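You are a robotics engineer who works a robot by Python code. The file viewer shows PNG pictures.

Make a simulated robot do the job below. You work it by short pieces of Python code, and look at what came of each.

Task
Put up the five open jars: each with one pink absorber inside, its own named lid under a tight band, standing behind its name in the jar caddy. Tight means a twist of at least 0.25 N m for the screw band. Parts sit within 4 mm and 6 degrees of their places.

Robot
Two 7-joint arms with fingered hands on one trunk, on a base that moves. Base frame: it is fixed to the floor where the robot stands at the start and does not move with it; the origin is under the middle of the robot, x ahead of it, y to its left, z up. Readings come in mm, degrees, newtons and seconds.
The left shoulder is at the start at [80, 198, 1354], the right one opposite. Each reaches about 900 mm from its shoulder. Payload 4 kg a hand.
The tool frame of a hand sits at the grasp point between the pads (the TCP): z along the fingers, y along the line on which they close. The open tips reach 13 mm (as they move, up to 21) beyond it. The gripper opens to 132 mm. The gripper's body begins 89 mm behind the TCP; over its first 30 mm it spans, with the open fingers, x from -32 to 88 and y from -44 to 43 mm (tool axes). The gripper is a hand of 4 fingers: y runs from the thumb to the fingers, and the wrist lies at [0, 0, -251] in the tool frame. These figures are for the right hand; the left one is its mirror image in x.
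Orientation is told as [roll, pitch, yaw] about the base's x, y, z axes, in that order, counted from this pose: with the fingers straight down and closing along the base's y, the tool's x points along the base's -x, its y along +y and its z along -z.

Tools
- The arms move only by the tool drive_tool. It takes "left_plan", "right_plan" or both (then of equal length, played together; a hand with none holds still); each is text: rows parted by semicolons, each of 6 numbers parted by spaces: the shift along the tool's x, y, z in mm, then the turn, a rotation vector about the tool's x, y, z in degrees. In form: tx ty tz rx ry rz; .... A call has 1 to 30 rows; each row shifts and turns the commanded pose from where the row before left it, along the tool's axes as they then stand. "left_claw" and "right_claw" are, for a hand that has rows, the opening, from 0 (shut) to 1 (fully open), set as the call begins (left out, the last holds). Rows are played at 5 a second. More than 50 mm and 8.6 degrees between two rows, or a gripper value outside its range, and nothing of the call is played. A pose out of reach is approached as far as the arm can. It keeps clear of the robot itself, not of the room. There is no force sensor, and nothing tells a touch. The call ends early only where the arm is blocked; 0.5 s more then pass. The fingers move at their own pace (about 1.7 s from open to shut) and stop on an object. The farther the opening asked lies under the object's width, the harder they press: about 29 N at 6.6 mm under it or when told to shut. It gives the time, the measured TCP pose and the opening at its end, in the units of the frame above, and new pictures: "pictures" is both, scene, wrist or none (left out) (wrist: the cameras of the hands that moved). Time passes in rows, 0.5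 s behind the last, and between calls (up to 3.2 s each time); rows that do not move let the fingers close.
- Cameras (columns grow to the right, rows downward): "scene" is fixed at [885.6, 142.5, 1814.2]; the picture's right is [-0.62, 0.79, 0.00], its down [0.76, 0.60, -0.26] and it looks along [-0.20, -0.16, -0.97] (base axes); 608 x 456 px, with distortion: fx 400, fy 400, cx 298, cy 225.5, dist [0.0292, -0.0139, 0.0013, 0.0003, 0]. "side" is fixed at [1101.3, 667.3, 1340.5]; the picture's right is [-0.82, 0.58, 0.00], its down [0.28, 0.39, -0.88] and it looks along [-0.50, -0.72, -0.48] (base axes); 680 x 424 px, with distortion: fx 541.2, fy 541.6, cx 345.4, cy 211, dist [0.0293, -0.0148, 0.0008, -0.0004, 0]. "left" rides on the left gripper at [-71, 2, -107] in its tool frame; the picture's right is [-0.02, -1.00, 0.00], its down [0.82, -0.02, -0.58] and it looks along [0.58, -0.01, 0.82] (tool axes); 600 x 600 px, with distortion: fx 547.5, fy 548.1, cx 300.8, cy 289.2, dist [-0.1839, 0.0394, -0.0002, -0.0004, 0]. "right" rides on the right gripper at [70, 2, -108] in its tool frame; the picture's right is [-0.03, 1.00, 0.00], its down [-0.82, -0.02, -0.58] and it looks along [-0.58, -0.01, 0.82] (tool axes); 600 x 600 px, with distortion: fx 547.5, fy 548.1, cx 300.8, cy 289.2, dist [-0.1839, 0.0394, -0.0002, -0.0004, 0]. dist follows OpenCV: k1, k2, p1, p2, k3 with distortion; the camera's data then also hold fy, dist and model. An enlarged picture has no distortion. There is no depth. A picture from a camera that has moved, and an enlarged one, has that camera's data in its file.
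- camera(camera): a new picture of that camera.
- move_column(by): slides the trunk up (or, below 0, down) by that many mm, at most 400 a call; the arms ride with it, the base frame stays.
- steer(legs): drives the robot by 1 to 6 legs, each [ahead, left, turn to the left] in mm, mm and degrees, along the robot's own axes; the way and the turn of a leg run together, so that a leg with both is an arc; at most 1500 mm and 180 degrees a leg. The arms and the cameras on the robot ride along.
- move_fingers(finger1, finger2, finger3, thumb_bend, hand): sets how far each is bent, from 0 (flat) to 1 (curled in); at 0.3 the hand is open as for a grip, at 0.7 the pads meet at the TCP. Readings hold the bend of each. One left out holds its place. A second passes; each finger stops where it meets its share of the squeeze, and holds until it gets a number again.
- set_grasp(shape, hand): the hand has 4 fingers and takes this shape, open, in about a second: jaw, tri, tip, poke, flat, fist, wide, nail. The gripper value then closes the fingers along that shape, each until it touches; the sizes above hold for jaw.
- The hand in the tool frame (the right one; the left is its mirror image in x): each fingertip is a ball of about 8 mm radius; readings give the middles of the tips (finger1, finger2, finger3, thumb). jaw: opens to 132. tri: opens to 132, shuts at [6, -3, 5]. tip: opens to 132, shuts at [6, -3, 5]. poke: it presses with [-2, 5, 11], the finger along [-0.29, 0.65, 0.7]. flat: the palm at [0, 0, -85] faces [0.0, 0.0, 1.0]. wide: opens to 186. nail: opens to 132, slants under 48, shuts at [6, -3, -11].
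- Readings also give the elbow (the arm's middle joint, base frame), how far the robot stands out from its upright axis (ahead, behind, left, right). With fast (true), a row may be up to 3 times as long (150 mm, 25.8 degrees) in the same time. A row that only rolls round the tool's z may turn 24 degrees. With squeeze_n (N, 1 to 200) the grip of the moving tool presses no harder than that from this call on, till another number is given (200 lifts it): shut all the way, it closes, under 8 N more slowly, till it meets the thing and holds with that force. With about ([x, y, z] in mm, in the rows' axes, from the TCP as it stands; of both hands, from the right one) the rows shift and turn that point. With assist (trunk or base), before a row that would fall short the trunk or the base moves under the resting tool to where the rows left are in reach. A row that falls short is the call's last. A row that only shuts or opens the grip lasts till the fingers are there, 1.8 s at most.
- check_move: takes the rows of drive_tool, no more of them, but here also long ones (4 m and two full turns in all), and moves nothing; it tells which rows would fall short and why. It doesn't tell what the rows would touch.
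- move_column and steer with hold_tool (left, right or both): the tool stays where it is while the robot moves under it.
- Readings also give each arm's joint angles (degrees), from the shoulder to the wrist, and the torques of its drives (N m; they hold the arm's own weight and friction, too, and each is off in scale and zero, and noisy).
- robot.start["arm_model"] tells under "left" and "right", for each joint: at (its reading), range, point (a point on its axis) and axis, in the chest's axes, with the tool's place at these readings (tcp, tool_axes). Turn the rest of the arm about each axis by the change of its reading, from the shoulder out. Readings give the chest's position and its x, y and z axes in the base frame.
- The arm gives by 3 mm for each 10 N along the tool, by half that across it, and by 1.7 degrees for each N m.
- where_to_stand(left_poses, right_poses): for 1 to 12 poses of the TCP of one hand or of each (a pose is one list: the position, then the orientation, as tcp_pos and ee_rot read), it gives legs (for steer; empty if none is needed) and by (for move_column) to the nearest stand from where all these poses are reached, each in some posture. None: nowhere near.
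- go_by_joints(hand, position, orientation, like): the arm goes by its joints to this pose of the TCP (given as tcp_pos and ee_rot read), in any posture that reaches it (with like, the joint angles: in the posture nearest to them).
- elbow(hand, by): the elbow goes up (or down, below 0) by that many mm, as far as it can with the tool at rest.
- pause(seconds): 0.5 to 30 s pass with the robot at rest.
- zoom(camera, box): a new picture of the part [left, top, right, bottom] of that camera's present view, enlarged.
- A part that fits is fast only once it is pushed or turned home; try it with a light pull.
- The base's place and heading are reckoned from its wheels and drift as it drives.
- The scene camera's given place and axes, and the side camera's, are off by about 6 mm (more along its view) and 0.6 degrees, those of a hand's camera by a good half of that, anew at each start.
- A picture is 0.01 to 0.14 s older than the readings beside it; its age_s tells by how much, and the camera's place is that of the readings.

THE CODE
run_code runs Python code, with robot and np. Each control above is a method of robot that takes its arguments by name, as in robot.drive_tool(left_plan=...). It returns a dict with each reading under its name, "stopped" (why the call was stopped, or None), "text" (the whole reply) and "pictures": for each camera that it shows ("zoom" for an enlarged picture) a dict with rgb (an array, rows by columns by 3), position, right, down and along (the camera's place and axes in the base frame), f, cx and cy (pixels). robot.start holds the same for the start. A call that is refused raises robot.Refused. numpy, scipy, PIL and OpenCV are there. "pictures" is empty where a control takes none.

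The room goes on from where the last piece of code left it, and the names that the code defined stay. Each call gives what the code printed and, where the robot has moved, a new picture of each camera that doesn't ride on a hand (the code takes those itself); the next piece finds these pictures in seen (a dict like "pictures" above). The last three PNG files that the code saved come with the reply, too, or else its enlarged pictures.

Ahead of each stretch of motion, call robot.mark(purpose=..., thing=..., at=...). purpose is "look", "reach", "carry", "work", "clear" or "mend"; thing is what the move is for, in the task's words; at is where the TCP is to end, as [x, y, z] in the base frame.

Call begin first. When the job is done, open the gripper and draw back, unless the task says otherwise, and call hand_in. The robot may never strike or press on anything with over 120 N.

Request:
begin()

```text
The code runs in /workdir/runs/start0.
clock: 0.0
left_tcp_pos: [331.6, 202.0, 1014.0]
left_ee_rot: [0.1, 0.1, -0.1]
left_grip_width: 132.0
left_shape: jaw
left_bend: [0.3, 0.3, 0.3, 0.3]
left_fingertips: [[-18.1, 73.4, 4.5], [18.3, 73.5, 4.7], [18.1, -73.2, 4.7], [-17.6, -73.5, 5.5]]
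left_joint angles: [0.8, -64.9, 95.1, 87.2, 108.4, 161.1, -162.5]
left_joint torques: [0.33, 2.06, 11.03, 5.94, -0.16, -0.05, 0.02]
left_elbow: [45.4, 196.3, 1155.0]
right_tcp_pos: [308.1, -79.2, 1012.8]
right_ee_rot: [0.1, 0.0, 0.0]
right_grip_width: 131.9
right_shape: jaw
right_bend: [0.3, 0.3, 0.3, 0.3]
right_fingertips: [[18.0, 74.2, 4.4], [-17.3, 74.3, 5.1], [-18.4, -74.0, 5.6], [17.9, -74.1, 4.8]]
right_joint angles: [-27.5, -62.5, 94.1, 86.4, 105.8, 163.9, 43.3]
right_joint torques: [-1.24, 3.12, 13.85, 2.86, -0.05, 0.18, 0.27]
right_elbow: [50.0, -212.5, 1154.9]
trunk travel left (down, up): [-764.0, 76.0]
robot x, y, heading: [2.9, -1.8, -0.0]
stands out: [426.0, 275.0, 285.0, 342.0]
chest position: [1.1, -0.3, 1354.6]
chest axes: [[1.0, 0.0, -0.0005], [0.0, 1.0, -0.0001], [0.0005, 0.0001, 1.0]]
at 0 s; pictures: scene, side
```

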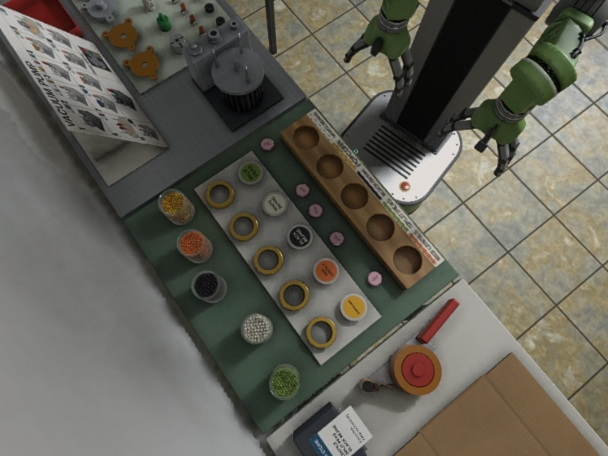

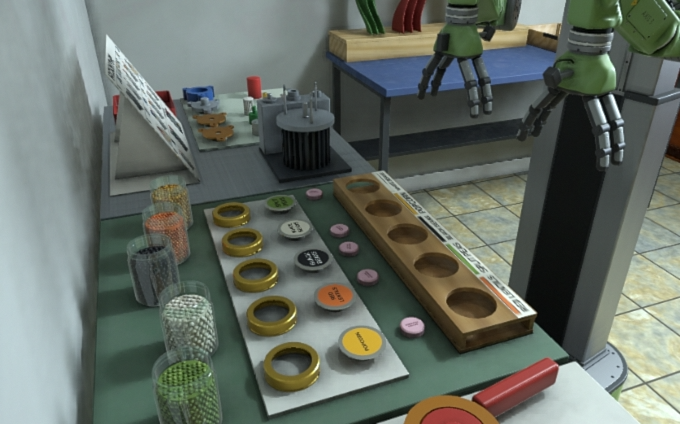

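```python
import numpy as np, cv2, json
from PIL import Image
print(robot.start.keys())
for k,v in robot.start.items():
    if k not in('pictures','text'): print(k, v)
for c,p in robot.start['pictures'].items():
    print(c,{k:(v if k!='rgb' else v.shape) for k,v in p.items()})
r=robot.zoom(camera='scene',box=[260,90,460,300])
print({k:(v if k!='rgb' else v.shape) for k,v in r['pictures']['zoom'].items()})
r=robot.zoom(camera='scene',box=[190,140,390,370])
r=robot.zoom(camera='side',box=[320,150,560,360])
```

```text
dict_keys(['stopped', 'text', 'clock', 'left_tcp_pos', 'left_ee_rot', 'left_grip_width', 'left_shape', 'left_bend', 'left_fingertips', 'left_joint angles', 'left_joint torques', 'left_elbow', 'right_tcp_pos', 'right_ee_rot', 'right_grip_width', 'right_shape', 'right_bend', 'right_fingertips', 'right_joint angles', 'right_joint torques', 'right_elbow', 'trunk travel left (down, up)', 'robot x, y, heading', 'stands out', 'chest position', 'chest axes', 'pictures', 'arm_model'])
stopped None
clock 0.0
left_tcp_pos [331.6, 202.0, 1014.0]
left_ee_rot [0.1, 0.1, -0.1]
left_grip_width 132.0
left_shape jaw
left_bend [0.3, 0.3, 0.3, 0.3]
left_fingertips [[-18.1, 73.4, 4.5], [18.3, 73.5, 4.7], [18.1, -73.2, 4.7], [-17.6, -73.5, 5.5]]
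left_joint angles [0.8, -64.9, 95.1, 87.2, 108.4, 161.1, -162.5]
left_joint torques [0.33, 2.06, 11.03, 5.94, -0.16, -0.05, 0.02]
left_elbow [45.4, 196.3, 1155.0]
right_tcp_pos [308.1, -79.2, 1012.8]
right_ee_rot [0.1, 0.0, 0.0]
right_grip_width 131.9
right_shape jaw
right_bend [0.3, 0.3, 0.3, 0.3]
right_fingertips [[18.0, 74.2, 4.4], [-17.3, 74.3, 5.1], [-18.4, -74.0, 5.6], [17.9, -74.1, 4.8]]
right_joint angles [-27.5, -62.5, 94.1, 86.4, 105.8, 163.9, 43.3]
right_joint torques [-1.24, 3.12, 13.85, 2.86, -0.05, 0.18, 0.27]
right_elbow [50.0, -212.5, 1154.9]
trunk travel left (down, up) [-764.0, 76.0]
robot x, y, heading [2.9, -1.8, -0.0]
stands out [426.0, 275.0, 285.0, 342.0]
chest position [1.1, -0.3, 1354.6]
chest axes [[1.0, 0.0, -0.0005], [0.0, 1.0, -0.0001], [0.0005, 0.0001, 1.0]]
arm_model {'left': {'at': [0.84, -64.91, 95.11, 87.22, 108.39, 161.11, -162.48], 'range': [[-107.0, 107.0], [-66.0, 124.0], [-26.0, 95.0], [2.0, 147.0], [-164.0, 164.0], [-164.0, 164.0], [-172.0, 172.0]], 'point': [[79.2, 197.4, 100.2], [79.3, 197.4, 0.2], [-72.8, 195.2, -71.1], [42.9, 196.9, -198.1], [146.1, 198.4, -185.0], [330.2, 201.1, -89.4], [330.4, 201.1, -159.4]], 'axis': [[-0.0005, -0.0001, 1.0], [0.0146, -0.9999, -0.0001], [0.0146, -0.9999, -0.0001], [0.0146, -0.9999, -0.0001], [-0.8873, -0.0129, -0.461], [-0.8266, 0.261, 0.4986], [-0.0019, -0.0003, 1.0]], 'slides': [False, False, False, False, False, False, False], 'tcp': [330.7, 201.1, -340.7], 'tool_axes': [[-1.0, 0.0006, -0.0019], [0.0006, 1.0, 0.0003], [0.0019, 0.0003, -1.0]]}, 'right': {'at': [-27.47, -62.53, 94.14, 86.44, 105.83, 163.87, 43.3], 'range': [[-107.0, 107.0], [-66.0, 124.0], [-26.0, 95.0], [2.0, 147.0], [-164.0, 164.0], [-164.0, 164.0], [-172.0, 172.0]], 'point': [[79.2, -197.7, 100.2], [79.3, -197.7, 0.2], [-52.9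, -266.4, -77.4], [52.5, -211.6, -201.5], [144.0, -164.0, -187.3], [306.4, -79.6, -89.6], [306.4, -79.6, -159.6]], 'axis': [[0.0005, 0.0001, -1.0], [0.4613, -0.8872, 0.0002], [0.4613, -0.8872, 0.0002], [0.4613, -0.8872, 0.0002], [0.7827, 0.4071, 0.4708], [0.6306, 0.594, -0.4995], [0.0007, 0.0003, -1.0]], 'slides': [False, False, False, False, False, False, False], 'tcp': [306.6, -79.5, -340.9], 'tool_axes': [[-1.0, 0.0001, -0.0007], [0.0001, 1.0, 0.0003], [0.0007, 0.0003, -1.0]]}}
scene {'position': array([ 885.6,  142.5, 1814.2]), 'right': array([-0.6193,  0.7851,  0.    ]), 'down': array([ 0.7586,  0.5984, -0.2577]), 'along': array([-0.2024, -0.1596, -0.9662]), 'f': 400.0, 'cx': 298.0, 'cy': 225.5, 'fy': 400.0, 'dist': array([ 0.0292, -0.0139,  0.0013,  0.0003,  0.    ]), 'model': 'radial', 'age_s': 0.023, 'rgb': (456, 608, 3)}
right {'position': array([ 238.2,  -78. , 1120.2]), 'right': array([ 2.730e-02,  9.997e-01, -8.000e-04]), 'down': array([ 0.8166, -0.0219,  0.5769]), 'along': array([ 0.5766, -0.0164, -0.8168]), 'f': 547.5, 'cx': 300.8, 'cy': 289.2, 'fy': 548.1, 'dist': array([-0.1839,  0.0394, -0.0002, -0.0004,  0.    ]), 'model': 'radial', 'age_s': 0.056, 'rgb': (600, 600, 3)}
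left {'position': array([ 402.5,  202.6, 1120.1]), 'right': array([ 0.0257, -0.9997, -0.0019]), 'down': array([-0.8161, -0.0221,  0.5775]), 'along': array([-0.5773, -0.0132, -0.8164]), 'f': 547.5, 'cx': 300.8, 'cy': 289.2, 'fy': 548.1, 'dist': array([-0.1839,  0.0394, -0.0002, -0.0004,  0.    ]), 'model': 'radial', 'age_s': 0.041, 'rgb': (600, 600, 3)}
side {'position': array([1101.3,  667.3, 1340.5]), 'right': array([-0.8177,  0.5756,  0.    ]), 'down': array([ 0.2768,  0.3933, -0.8768]), 'along': array([-0.5047, -0.7169, -0.4809]), 'f': 541.2, 'cx': 345.4, 'cy': 211.0, 'fy': 541.6, 'dist': array([ 0.0293, -0.0148,  0.0008, -0.0004,  0.    ]), 'model': 'radial', 'age_s': 0.044, 'rgb': (424, 680, 3)}
{'position': array([ 885.6,  142.5, 1814.2]), 'right': array([-0.6193,  0.7851,  0.    ]), 'down': array([ 0.7586,  0.5984, -0.2577]), 'along': array([-0.2024, -0.1596, -0.9662]), 'f': 867.3, 'cx': 170.3, 'cy': 293.1, 'age_s': 0.023, 'rgb': (454, 608, 3)}
at 0 s; pictures: 002_zoom.png, 003_zoom.png, 004_zoom.png
```

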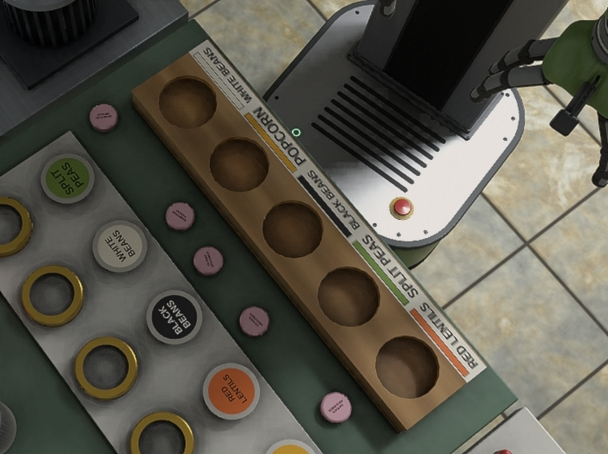

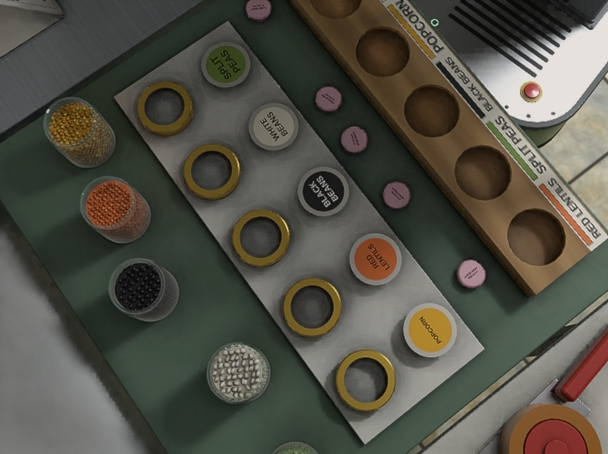

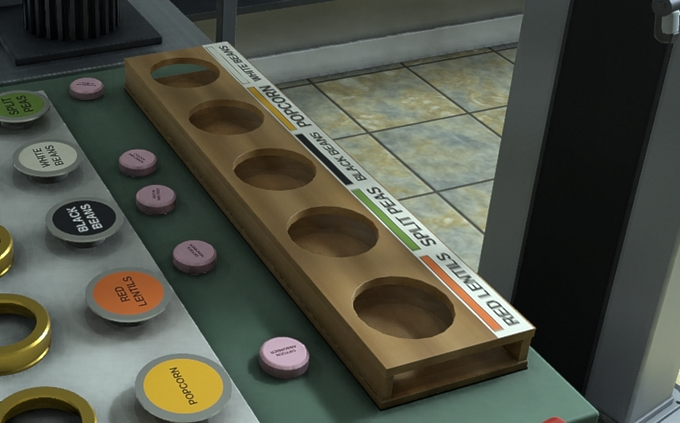

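```python
r=robot.zoom(camera='side',box=[110,160,270,340])
r=robot.zoom(camera='side',box=[230,270,400,410])
r=robot.zoom(camera='side',box=[130,270,270,424])
```

```text
at 0 s; pictures: 005_zoom.png, 006_zoom.png, 007_zoom.png
```

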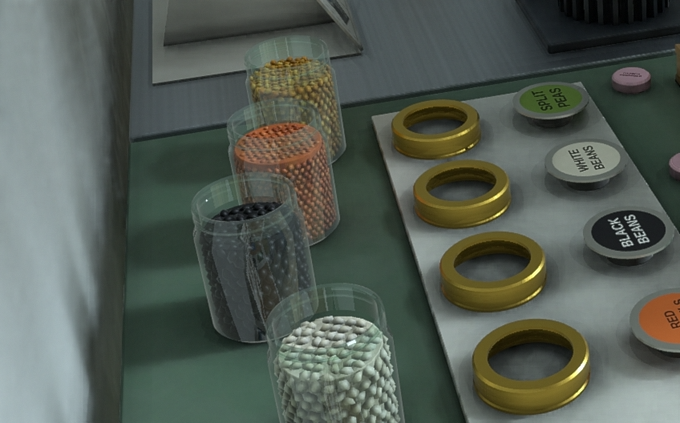

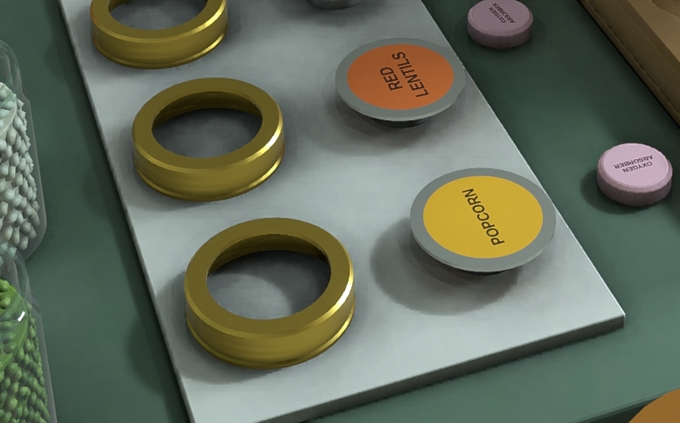

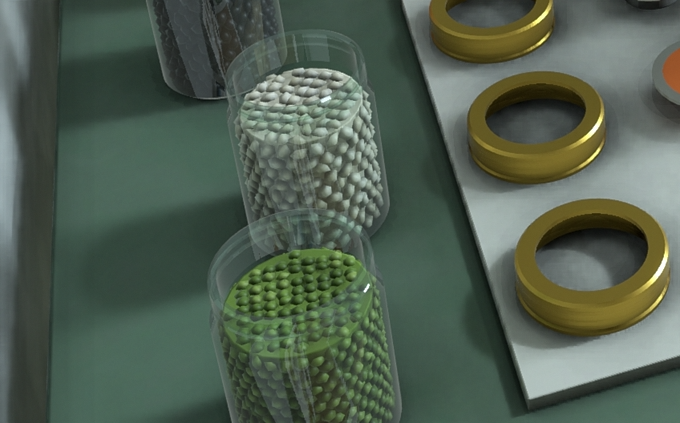

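```python
import os
def ray(p,u,v):
    if 'dist' in p:
        K=np.array([[p['f'],0,p['cx']],[0,p.get('fy',p['f']),p['cy']],[0,0,1.]])
        x,y=cv2.undistortPointsIter(np.array([[[u,v]]],float),K,np.array(p['dist'],float),None,None,(3,100,1e-10))[0,0]
    else:
        x=(u-p['cx'])/p['f']; y=(v-p['cy'])/p.get('fy',p['f'])
    d=np.array(p['along'])+x*np.array(p['right'])+y*np.array(p['down'])
    return np.array(p['position'],float), d/np.linalg.norm(d)
def proj(p,P):
    P=np.atleast_2d(np.array(P,float))-np.array(p['position'])
    z=P@np.array(p['along']); x=P@np.array(p['right'])/z; y=P@np.array(p['down'])/z
    if 'dist' in p:
        k1,k2,p1,p2,k3=p['dist']; r2=x*x+y*y; s=1+k1*r2+k2*r2**2+k3*r2**3
        x,y=x*s+2*p1*x*y+p2*(r2+2*x*x), y*s+p1*(r2+2*y*y)+2*p2*x*y
    return np.stack([p['cx']+p['f']*x,p['cy']+p.get('fy',p['f'])*y],1)
def onz(p,u,v,z):
    o,d=ray(p,u,v); return o+d*(z-o[2])/d[2]
def tri(obs):
    A=np.zeros((3,3));b=np.zeros(3);rs=[]
    for p,u,v in obs:
        o,d=ray(p,u,v); M=np.eye(3)-np.outer(d,d); A+=M;b+=M@o; rs.append((o,d))
    X=np.linalg.solve(A,b)
    return X,[round(float(np.linalg.norm(np.cross(X-o,d))),1) for o,d in rs]
np.set_printoptions(precision=2,suppress=True,linewidth=160)
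S0=robot.start['pictures']['scene']; D0=robot.start['pictures']['side']
Z={}
def zz(name,cam,box):
    p=robot.zoom(camera=cam,box=box)['pictures']['zoom']; Z[name]=p
    Image.fromarray(p['rgb']).save(name+'.png'); return p
print(os.getcwd())
a=zz('s_a','scene',[290,270,392,372]); b=zz('d_a','side',[320,290,440,390]); c=zz('d_b','side',[430,260,550,360])
for k in Z: print(k,{kk:(v if kk!='rgb' else v.shape) for kk,v in Z[k].items()})
```

```text
/workdir/runs/start0
s_a {'position': array([ 885.6,  142.5, 1814.2]), 'right': array([-0.62,  0.79,  0.  ]), 'down': array([ 0.76,  0.6 , -0.26]), 'along': array([-0.2 , -0.16, -0.97]), 'f': 1792.6, 'cx': 111.7, 'cy': -198.8, 'age_s': 0.023, 'rgb': (454, 608, 3)}
d_a {'position': array([1101.3,  667.3, 1340.5]), 'right': array([-0.82,  0.58,  0.  ]), 'down': array([ 0.28,  0.39, -0.88]), 'along': array([-0.5 , -0.72, -0.48]), 'f': 2304.1, 'cx': 192.8, 'cy': -335.4, 'age_s': 0.044, 'rgb': (423, 680, 3)}
d_b {'position': array([1101.3,  667.3, 1340.5]), 'right': array([-0.82,  0.58,  0.  ]), 'down': array([ 0.28,  0.39, -0.88]), 'along': array([-0.5 , -0.72, -0.48]), 'f': 2298.5, 'cx': -272.1, 'cy': -206.8, 'age_s': 0.044, 'rgb': (423, 680, 3)}
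at 0 s; pictures: s_a.png, d_a.png, d_b.png
```

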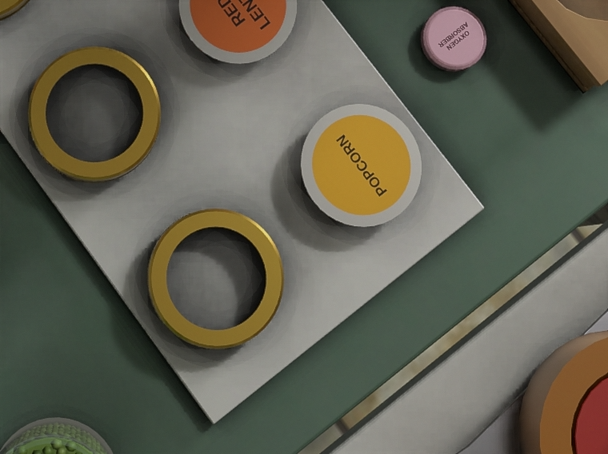

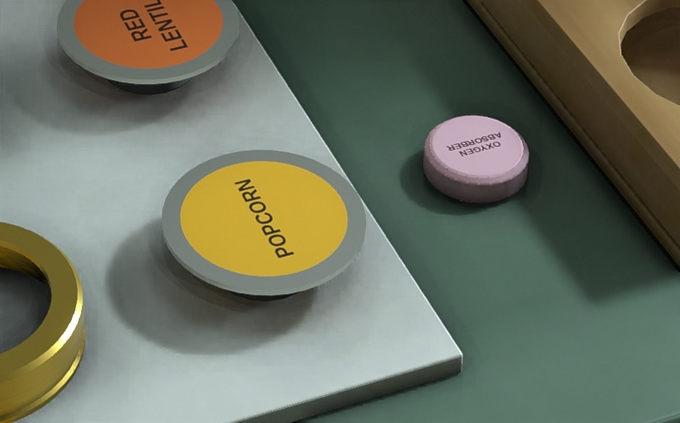

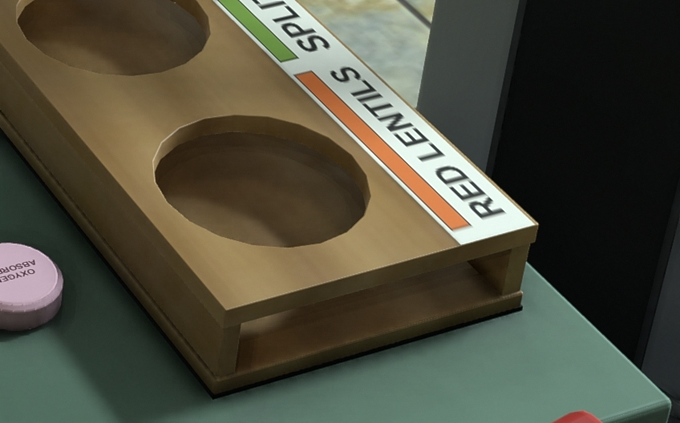

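```python
print('popcorn lid',tri([(a,361.5,165.5),(b,264,219)]))
print('absorber',tri([(a,455,36),(b,476.5,147)]))
print('board corner top',tri([(a,484,207.5),(b,461.5,355)]))
Image.fromarray(robot.start['pictures']['right']['rgb']).save('r0.png')
Image.fromarray(robot.start['pictures']['left']['rgb']).save('l0.png')
e=zz('s_b','scene',[360,210,462,312])
```

```text
popcorn lid (array([753.66, 212.56, 820.33]), [0.8, 0.8])
absorber (array([661.13, 212.78, 805.09]), [0.9, 0.9])
board corner top (array([727.19, 280.75, 800.78]), [1.2, 1.2])
at 0 s; pictures: r0.png, l0.png, s_b.png
```

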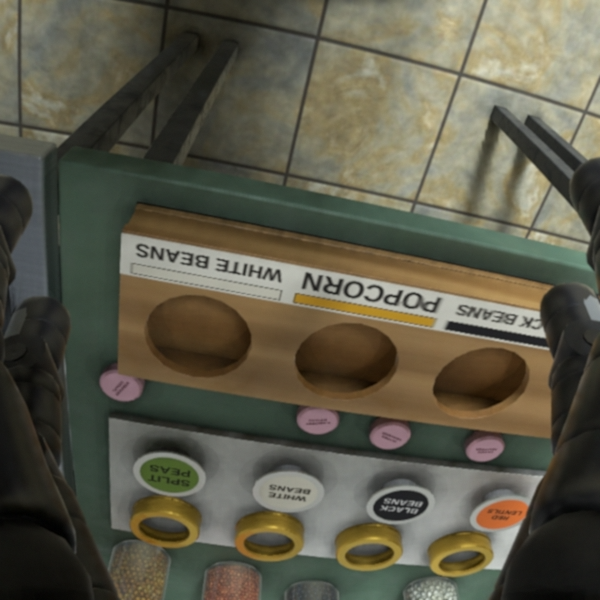

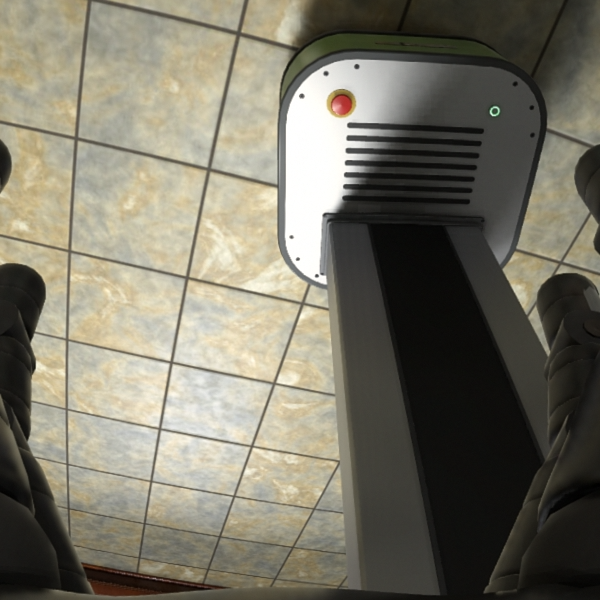

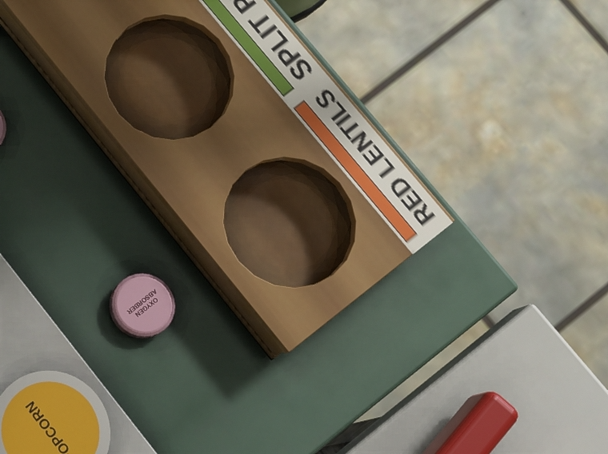

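```python
def rectify(p,z,x0,x1,y0,y1,s=1.0,grid=50):
    # picture: up = +x, left = +y
    xs=np.arange(x1,x0,-1/s); ys=np.arange(y1,y0,-1/s)
    X,Y=np.meshgrid(xs,ys,indexing='ij')
    uv=proj(p,np.stack([X.ravel(),Y.ravel(),np.full(X.size,z)],1)).reshape(X.shape+(2,)).astype(np.float32)
    im=cv2.remap(p['rgb'],uv[...,0],uv[...,1],cv2.INTER_CUBIC).copy()
    if grid:
        for x in np.arange(np.ceil(x0/grid)*grid,x1,grid):
            r=int(round((x1-x)*s)); cv2.line(im,(0,r),(8,r),(255,255,0),1); cv2.putText(im,str(int(x)),(10,r+4),0,0.35,(255,255,0),1)
        for y in np.arange(np.ceil(y0/grid)*grid,y1,grid):
            c=int(round((y1-y)*s)); cv2.line(im,(c,0),(c,8),(255,255,0),1); cv2.putText(im,str(int(y)),(c-12,20),0,0.35,(255,255,0),1)
    return im
def save(n,im): Image.fromarray(im).save(n+'.png')
save('top',rectify(S0,797,400,1100,-450,450,1.1))
save('floor',rectify(S0,0,-400,900,-700,700,0.6,100))
R0=robot.start['pictures']['right']; L0=robot.start['pictures']['left']
save('floorR',rectify(R0,0,200,1100,-600,600,0.6,100))
```

```text
at 0 s; pictures: top.png, floor.png, floorR.png
```

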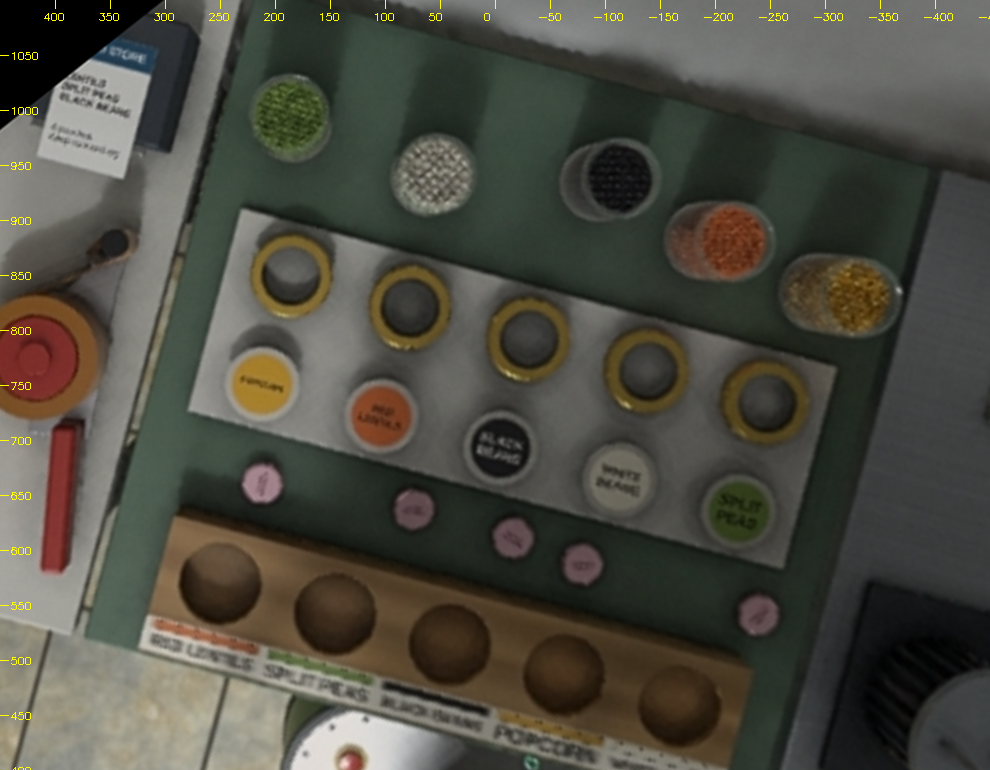

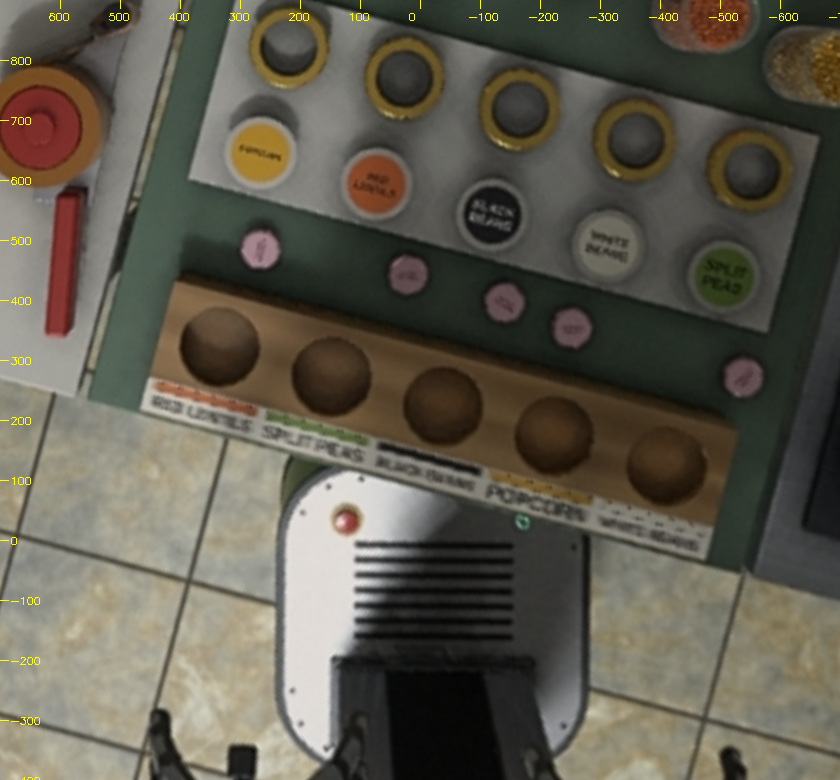

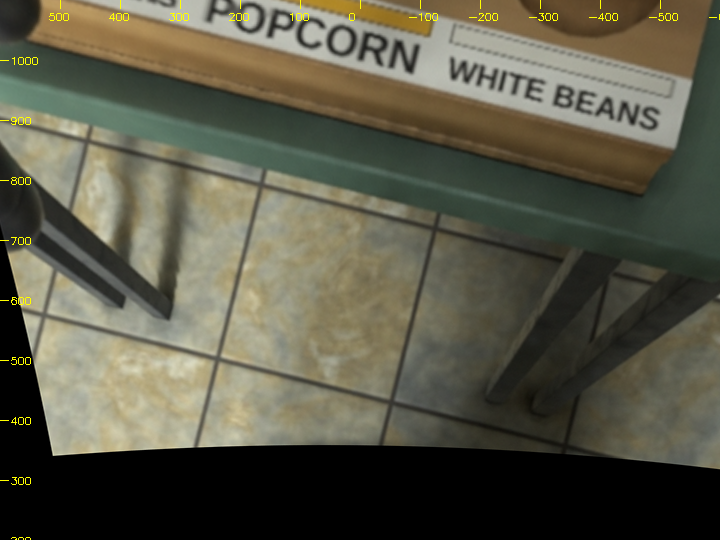

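```python
f1=zz('d_w','side',[140,275,240,375]); f2=zz('s_w','scene',[220,290,296,366]); f3=zz('d_k','side',[110,225,200,315])
```

```text
at 0 s; pictures: d_w.png, s_w.png, d_k.png
```

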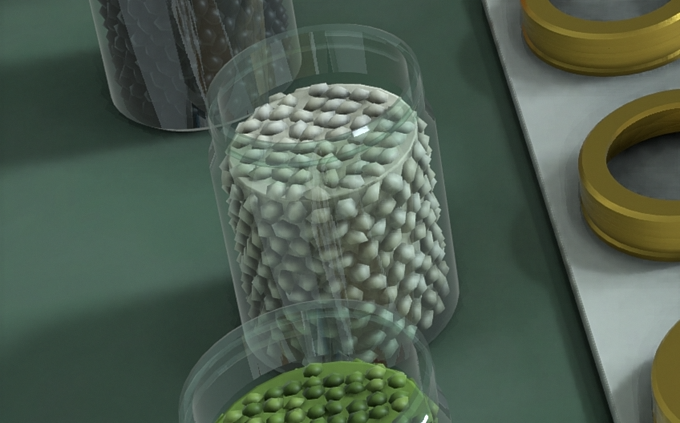

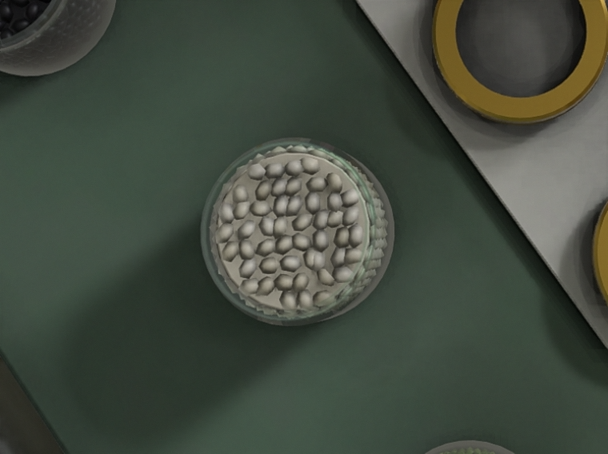

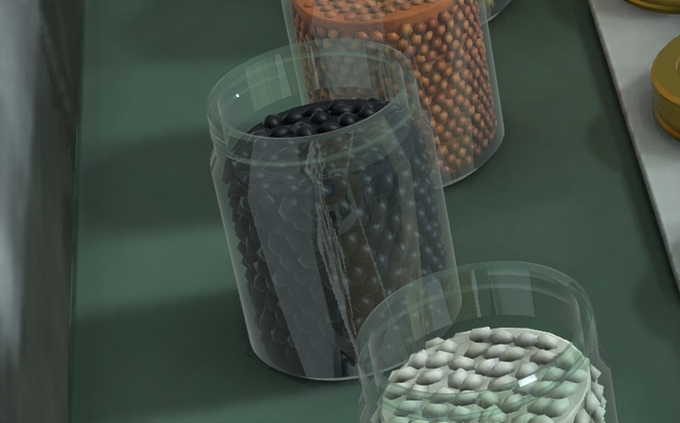

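```python
def circ(c,r,n=72):
    t=np.linspace(0,2*np.pi,n); return np.stack([c[0]+r*np.cos(t),c[1]+r*np.sin(t),np.full(n,c[2])],1)
def overlay(p,circles,s=1,gain=1.0,dots=True):
    im=cv2.resize(p['rgb'],None,fx=s,fy=s,interpolation=cv2.INTER_CUBIC) if s!=1 else p['rgb'].copy()
    im=np.clip(im.astype(float)*gain,0,255).astype(np.uint8)
    for c,r,col in circles:
        uv=(proj(p,circ(c,r,48 if dots else 120))+0.5)*s-0.5
        if dots:
            for u,v in uv:
                if abs(u)<5000 and abs(v)<5000: cv2.circle(im,(int(round(u*16)),int(round(v*16))),14,col,-1,cv2.LINE_AA,4)
        else: cv2.polylines(im,[np.round(uv*16).astype(np.int32)],True,col,1,cv2.LINE_AA,4)
    return im
X,e_=tri([(f1,315,86),(f2,290,230)]);print(X,e_)
print(tri([(f1,323,141),(f2,294,230)]))
save('o1',overlay(f1,[(X,32,(255,0,0)),([X[0],X[1],795],35,(255,255,0))],1.5,1.5))
save('o2',overlay(f2,[(X,32,(255,0,0)),([X[0],X[1],795],35,(255,255,0))],1.5,1.5))
```

```text
[938.9   62.05 888.4 ] [1.8, 1.8]
(array([939.23,  61.3 , 865.93]), [1.8, 1.8])
at 0 s; pictures: o1.png, o2.png
```

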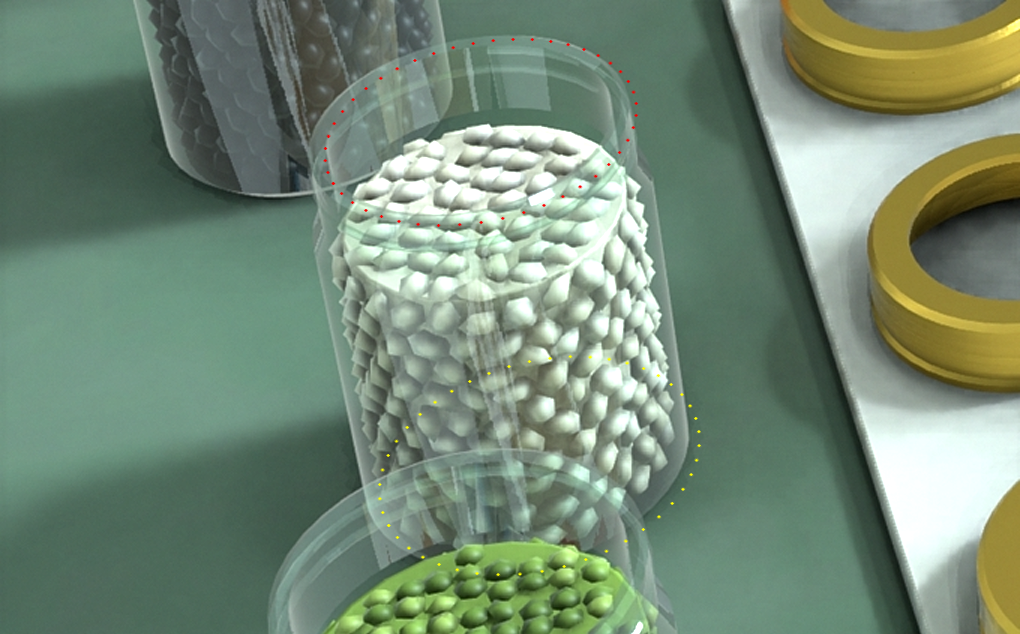

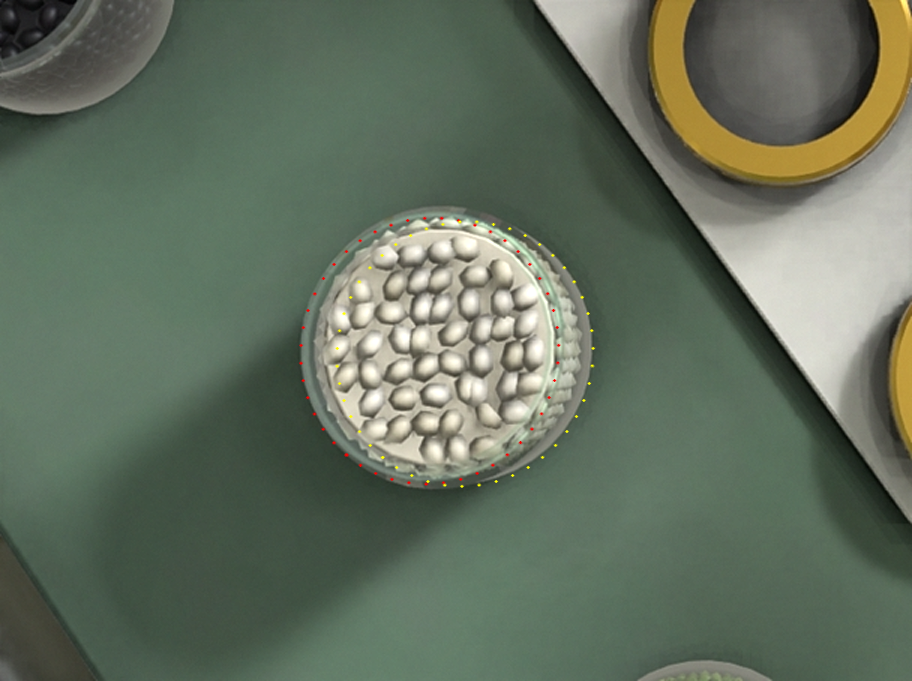

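```python
from scipy.spatial.transform import Rotation as Rot
from scipy.optimize import least_squares
AM=robot.start['arm_model']
R_DOWN=np.array([[-1,0,0],[0,1,0],[0,0,-1.]])
def rpy2R(rpy): return Rot.from_euler('xyz',rpy,degrees=True).as_matrix()@R_DOWN
def R2rpy(R): return Rot.from_matrix(R@R_DOWN.T).as_euler('xyz',degrees=True)
def fk(h,q,allp=False):
    m=AM[h]; R=np.eye(3); t=np.zeros(3); pts=[]
    for i in range(7):
        ax=np.array(m['axis'][i]); ax=ax/np.linalg.norm(ax); p=np.array(m['point'][i])
        pts.append(R@p+t)
        Ri=Rot.from_rotvec(ax*np.radians(q[i]-m['at'][i])).as_matrix()
        t=t+R@(p-Ri@p); R=R@Ri
    T=R@np.array(m['tcp'])+t; A=R@np.array(m['tool_axes']).T
    return (T,A,np.array(pts)) if allp else (T,A)
def ik(h,P,R,q0,w=0.002):
    lo,hi=np.array(AM[h]['range']).T
    q0=np.clip(q0,lo+0.5,hi-0.5)
    def f(q):
        T,A=fk(h,q); return np.r_[T-P,np.degrees(Rot.from_matrix(A@R.T).as_rotvec())*3,w*(q-q0)]
    s=least_squares(f,q0,bounds=(lo,hi),max_nfev=100)
    return s.x,np.linalg.norm(s.fun[:6])
for h in('left','right'):
    print(h,fk(h,AM[h]['at'],True))
print(rpy2R(robot.start['right_ee_rot']))
for h in ('left','right'):
    q=np.array([0,0,0,2,0,0,0.]); print(fk(h,q,True))
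```

```text
left (array([ 330.7,  201.1, -340.7]), array([[-1.,  0.,  0.],
       [ 0.,  1.,  0.],
       [-0.,  0., -1.]]), array([[  79.2,  197.4,  100.2],
       [  79.3,  197.4,    0.2],
       [ -72.8,  195.2,  -71.1],
       [  42.9,  196.9, -198.1],
       [ 146.1,  198.4, -185. ],
       [ 330.2,  201.1,  -89.4],
       [ 330.4,  201.1, -159.4]]))
right (array([ 306.6,  -79.5, -340.9]), array([[-1.,  0.,  0.],
       [ 0.,  1.,  0.],
       [-0.,  0., -1.]]), array([[  79.2, -197.7,  100.2],
       [  79.3, -197.7,    0.2],
       [ -52.9, -266.4,  -77.4],
       [  52.5, -211.6, -201.5],
       [ 144. , -164. , -187.3],
       [ 306.4,  -79.6,  -89.6],
       [ 306.4,  -79.6, -159.6]]))
[[-1.  0.  0.]
 [ 0.  1.  0.]
 [ 0.  0. -1.]]
(array([  99.28,  197.61, -893.08]), array([[ 0.  ,  1.  ,  0.04],
       [ 1.  , -0.  , -0.  ],
       [-0.  ,  0.04, -1.  ]]), array([[  79.2 ,  197.4 ,  100.2 ],
       [  79.3 ,  197.4 ,    0.2 ],
       [  79.37,  197.43, -167.8 ],
       [ 115.49,  197.44, -335.77],
       [  83.02,  197.45, -434.61],
       [  90.41,  197.51, -641.94],
       [  92.9 ,  197.57, -711.89]]))
(array([  99.42, -197.53, -893.11]), array([[-0.  ,  1.  ,  0.04],
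       [ 1.  ,  0.  ,  0.  ],
       [ 0.  ,  0.04, -1.  ]]), array([[  79.2 , -197.7 ,  100.2 ],
       [  79.29, -197.72,    0.2 ],
       [  79.42, -197.67, -167.78],
       [ 115.54, -197.64, -335.73],
       [  83.01, -197.61, -434.63],
       [  90.43, -197.56, -641.97],
       [  92.94, -197.49, -711.92]]))
at 0 s; pictures: none, as the robot has not moved
```

```python
g1=zz('d_R','side',[400,0,520,125]); g2=zz('d_L','side',[505,0,665,175]); g3=zz('s_L','scene',[430,40,580,190])
```

```text
at 0 s; pictures: d_R.png, d_L.png, s_L.png
```

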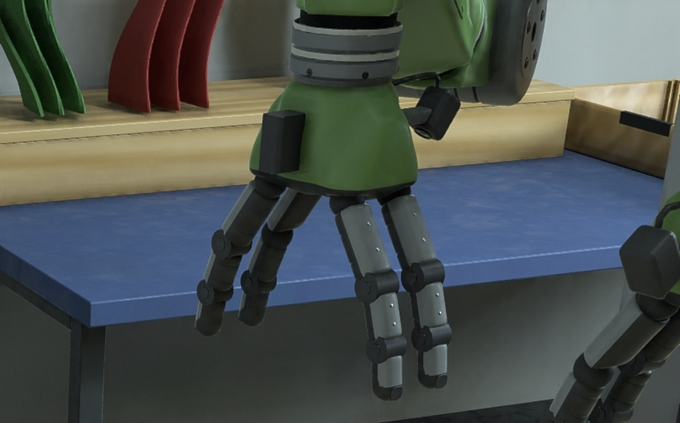

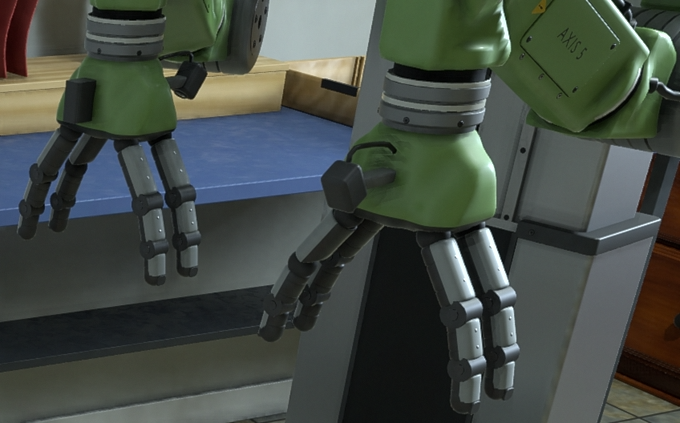

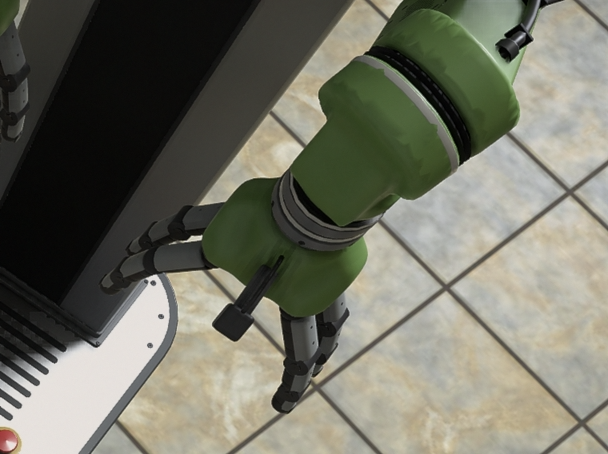

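```python
st=robot.start
def pose(st,h): return np.array(st[h+'_tcp_pos'],float), rpy2R(st[h+'_ee_rot'])
def marks(p,pts,s=1.5,gain=1.6,rad=None):
    im=cv2.resize(p['rgb'],None,fx=s,fy=s,interpolation=cv2.INTER_CUBIC); im=np.clip(im.astype(float)*gain,0,255).astype(np.uint8)
    for P in pts:
        u,v=(proj(p,P)[0]+0.5)*s-0.5
        d=(np.array(P)-p['position'])@p['along']
        if d>0 and abs(u)<5000 and abs(v)<5000: cv2.circle(im,(int(u*16),int(v*16)),int(16*(rad or 1)*p['f']*s/d),(255,0,0),1,cv2.LINE_AA,4)
    return im
tips=[]
for h in('left','right'):
    P,R=pose(st,h); tips+=[P+R@np.array(t) for t in st[h+'_fingertips']]
P,R=pose(st,'left')
def ring(P,R,z,r,n=36): return [P+R@np.array([r*np.cos(t),r*np.sin(t),z]) for t in np.linspace(0,2*np.pi,n)]
im=marks(g2,tips,rad=8)
for z,r in((-145,32),(-170,32),(-190,40),(-220,40)):
    for u,v in (proj(g2,ring(P,R,z,r))+0.5)*1.5: cv2.circle(im,(int(u),int(v)),1,(255,255,0),-1)
save('o1',im); save('o2',marks(g3,tips,rad=8)); save('o3',marks(R0,tips[4:],rad=8,gain=2.5))
```

```text
at 0 s; pictures: o1.png, o2.png, o3.png
```

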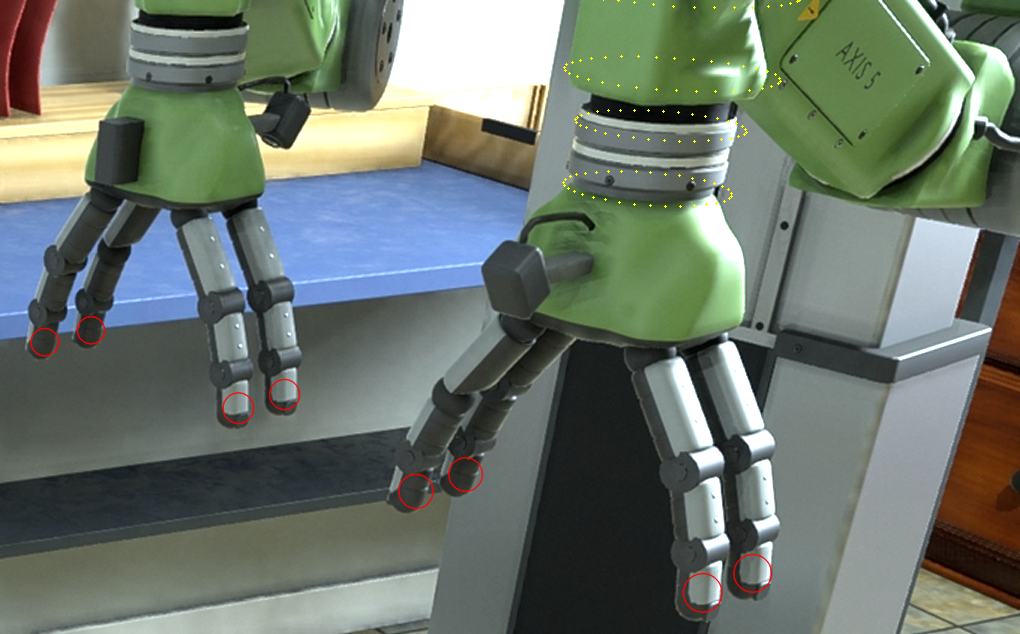

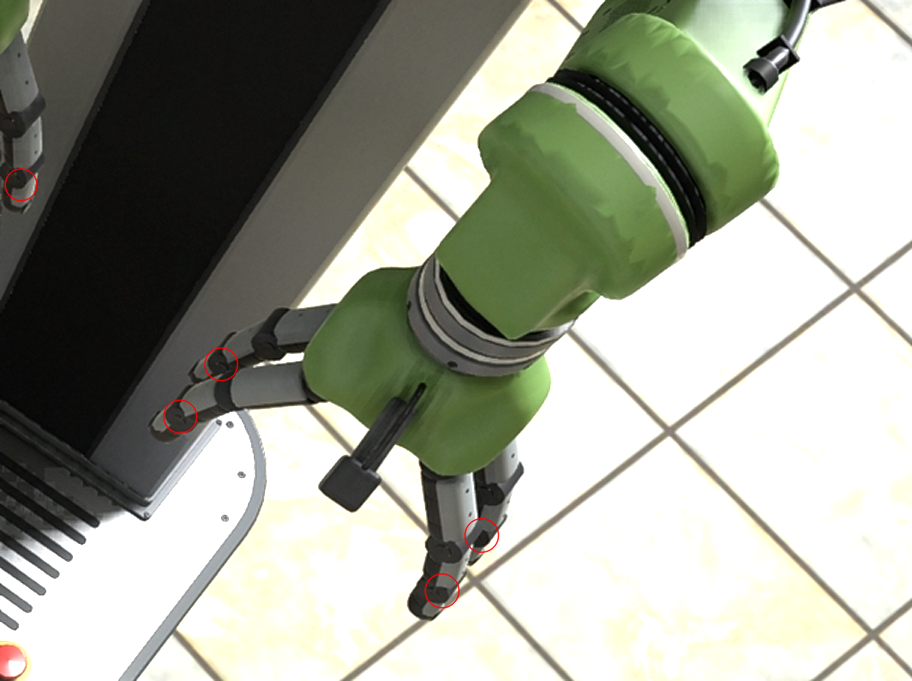

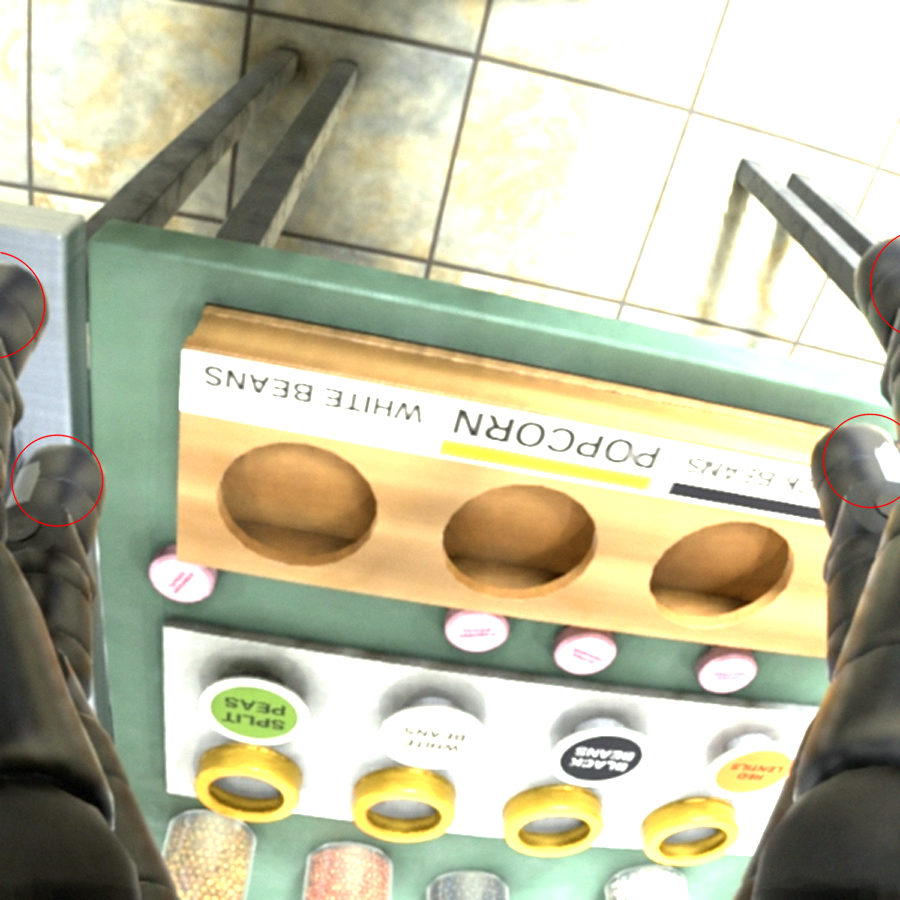

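```python
import time
from scipy.ndimage import map_coordinates, gaussian_filter
CORR={c:np.zeros(6) for c in('scene','side','left','right')}
def cp(p,corr=None):
    c=CORR[p['cam']] if corr is None else corr
    A=np.stack([p['right'],p['down'],p['along']],1)
    U,_,Vt=np.linalg.svd(A); A=U@Vt
    B=A@Rot.from_rotvec(np.radians(c[3:])).as_matrix()
    q=dict(p); q['position']=np.array(p['position'])+A@c[:3]; q['right'],q['down'],q['along']=B.T
    return q
S0['cam']='scene';D0['cam']='side';R0['cam']='right';L0['cam']='left'
for k in Z: Z[k]['cam']='scene' if k[0]=='s' else 'side'
def zoom(cam,box):
    p=robot.zoom(camera=cam,box=[float(b) for b in box])['pictures']['zoom']; p['cam']=cam; return p
# rough centres
lidpx={'peas':((249.5,173),(279,202),(170,474)),'white':((274,204),(295,229),(288,492)),'black':((300,237),(312,259),(399,505)),'lentil':((326,271),(334,296),(500,514)),'popcorn':((353,307),(361,341),None)}
for k,(s_,d_,r_) in lidpx.items():
    print(k,tri([(S0,*s_),(D0,*d_)]), tri([(R0,*r_),(D0,*d_)]) if r_ else '')
zs=[zoom('scene',b) for b in ([180,130,330,242],[230,215,380,327],[270,105,420,217],[320,190,470,302],[260,260,410,372])]
zd=[zoom('side',b) for b in ([200,170,400,295],[220,275,440,412],[330,165,490,265],[390,230,550,345])]
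zr=[zoom('right',b) for b in ([80,200,330,450],[280,230,560,510],[90,400,330,600],[320,410,560,600])]
```

```text
peas (array([ 646.18, -212.31,  823.58]), [1.8, 1.8]) (array([ 649.36, -208.77,  824.91]), [1.0, 1.0])
white (array([ 671.08, -107.67,  818.45]), [1.0, 1.0]) (array([ 676.34, -101.46,  823.86]), [0.9, 0.9])
black (array([699.84,   0.45, 820.97]), [1.8, 1.8]) (array([704.05,   3.87, 824.18]), [0.1, 0.1])
lentil (array([726.79, 105.57, 819.83]), [0.6, 0.6]) (array([730.77, 110.38, 824.56]), [0.1, 0.1])
popcorn (array([754.79, 210.98, 820.79]), [1.0, 1.0])
at 0 s; pictures: 028_zoom.png, 029_zoom.png, 030_zoom.png
```

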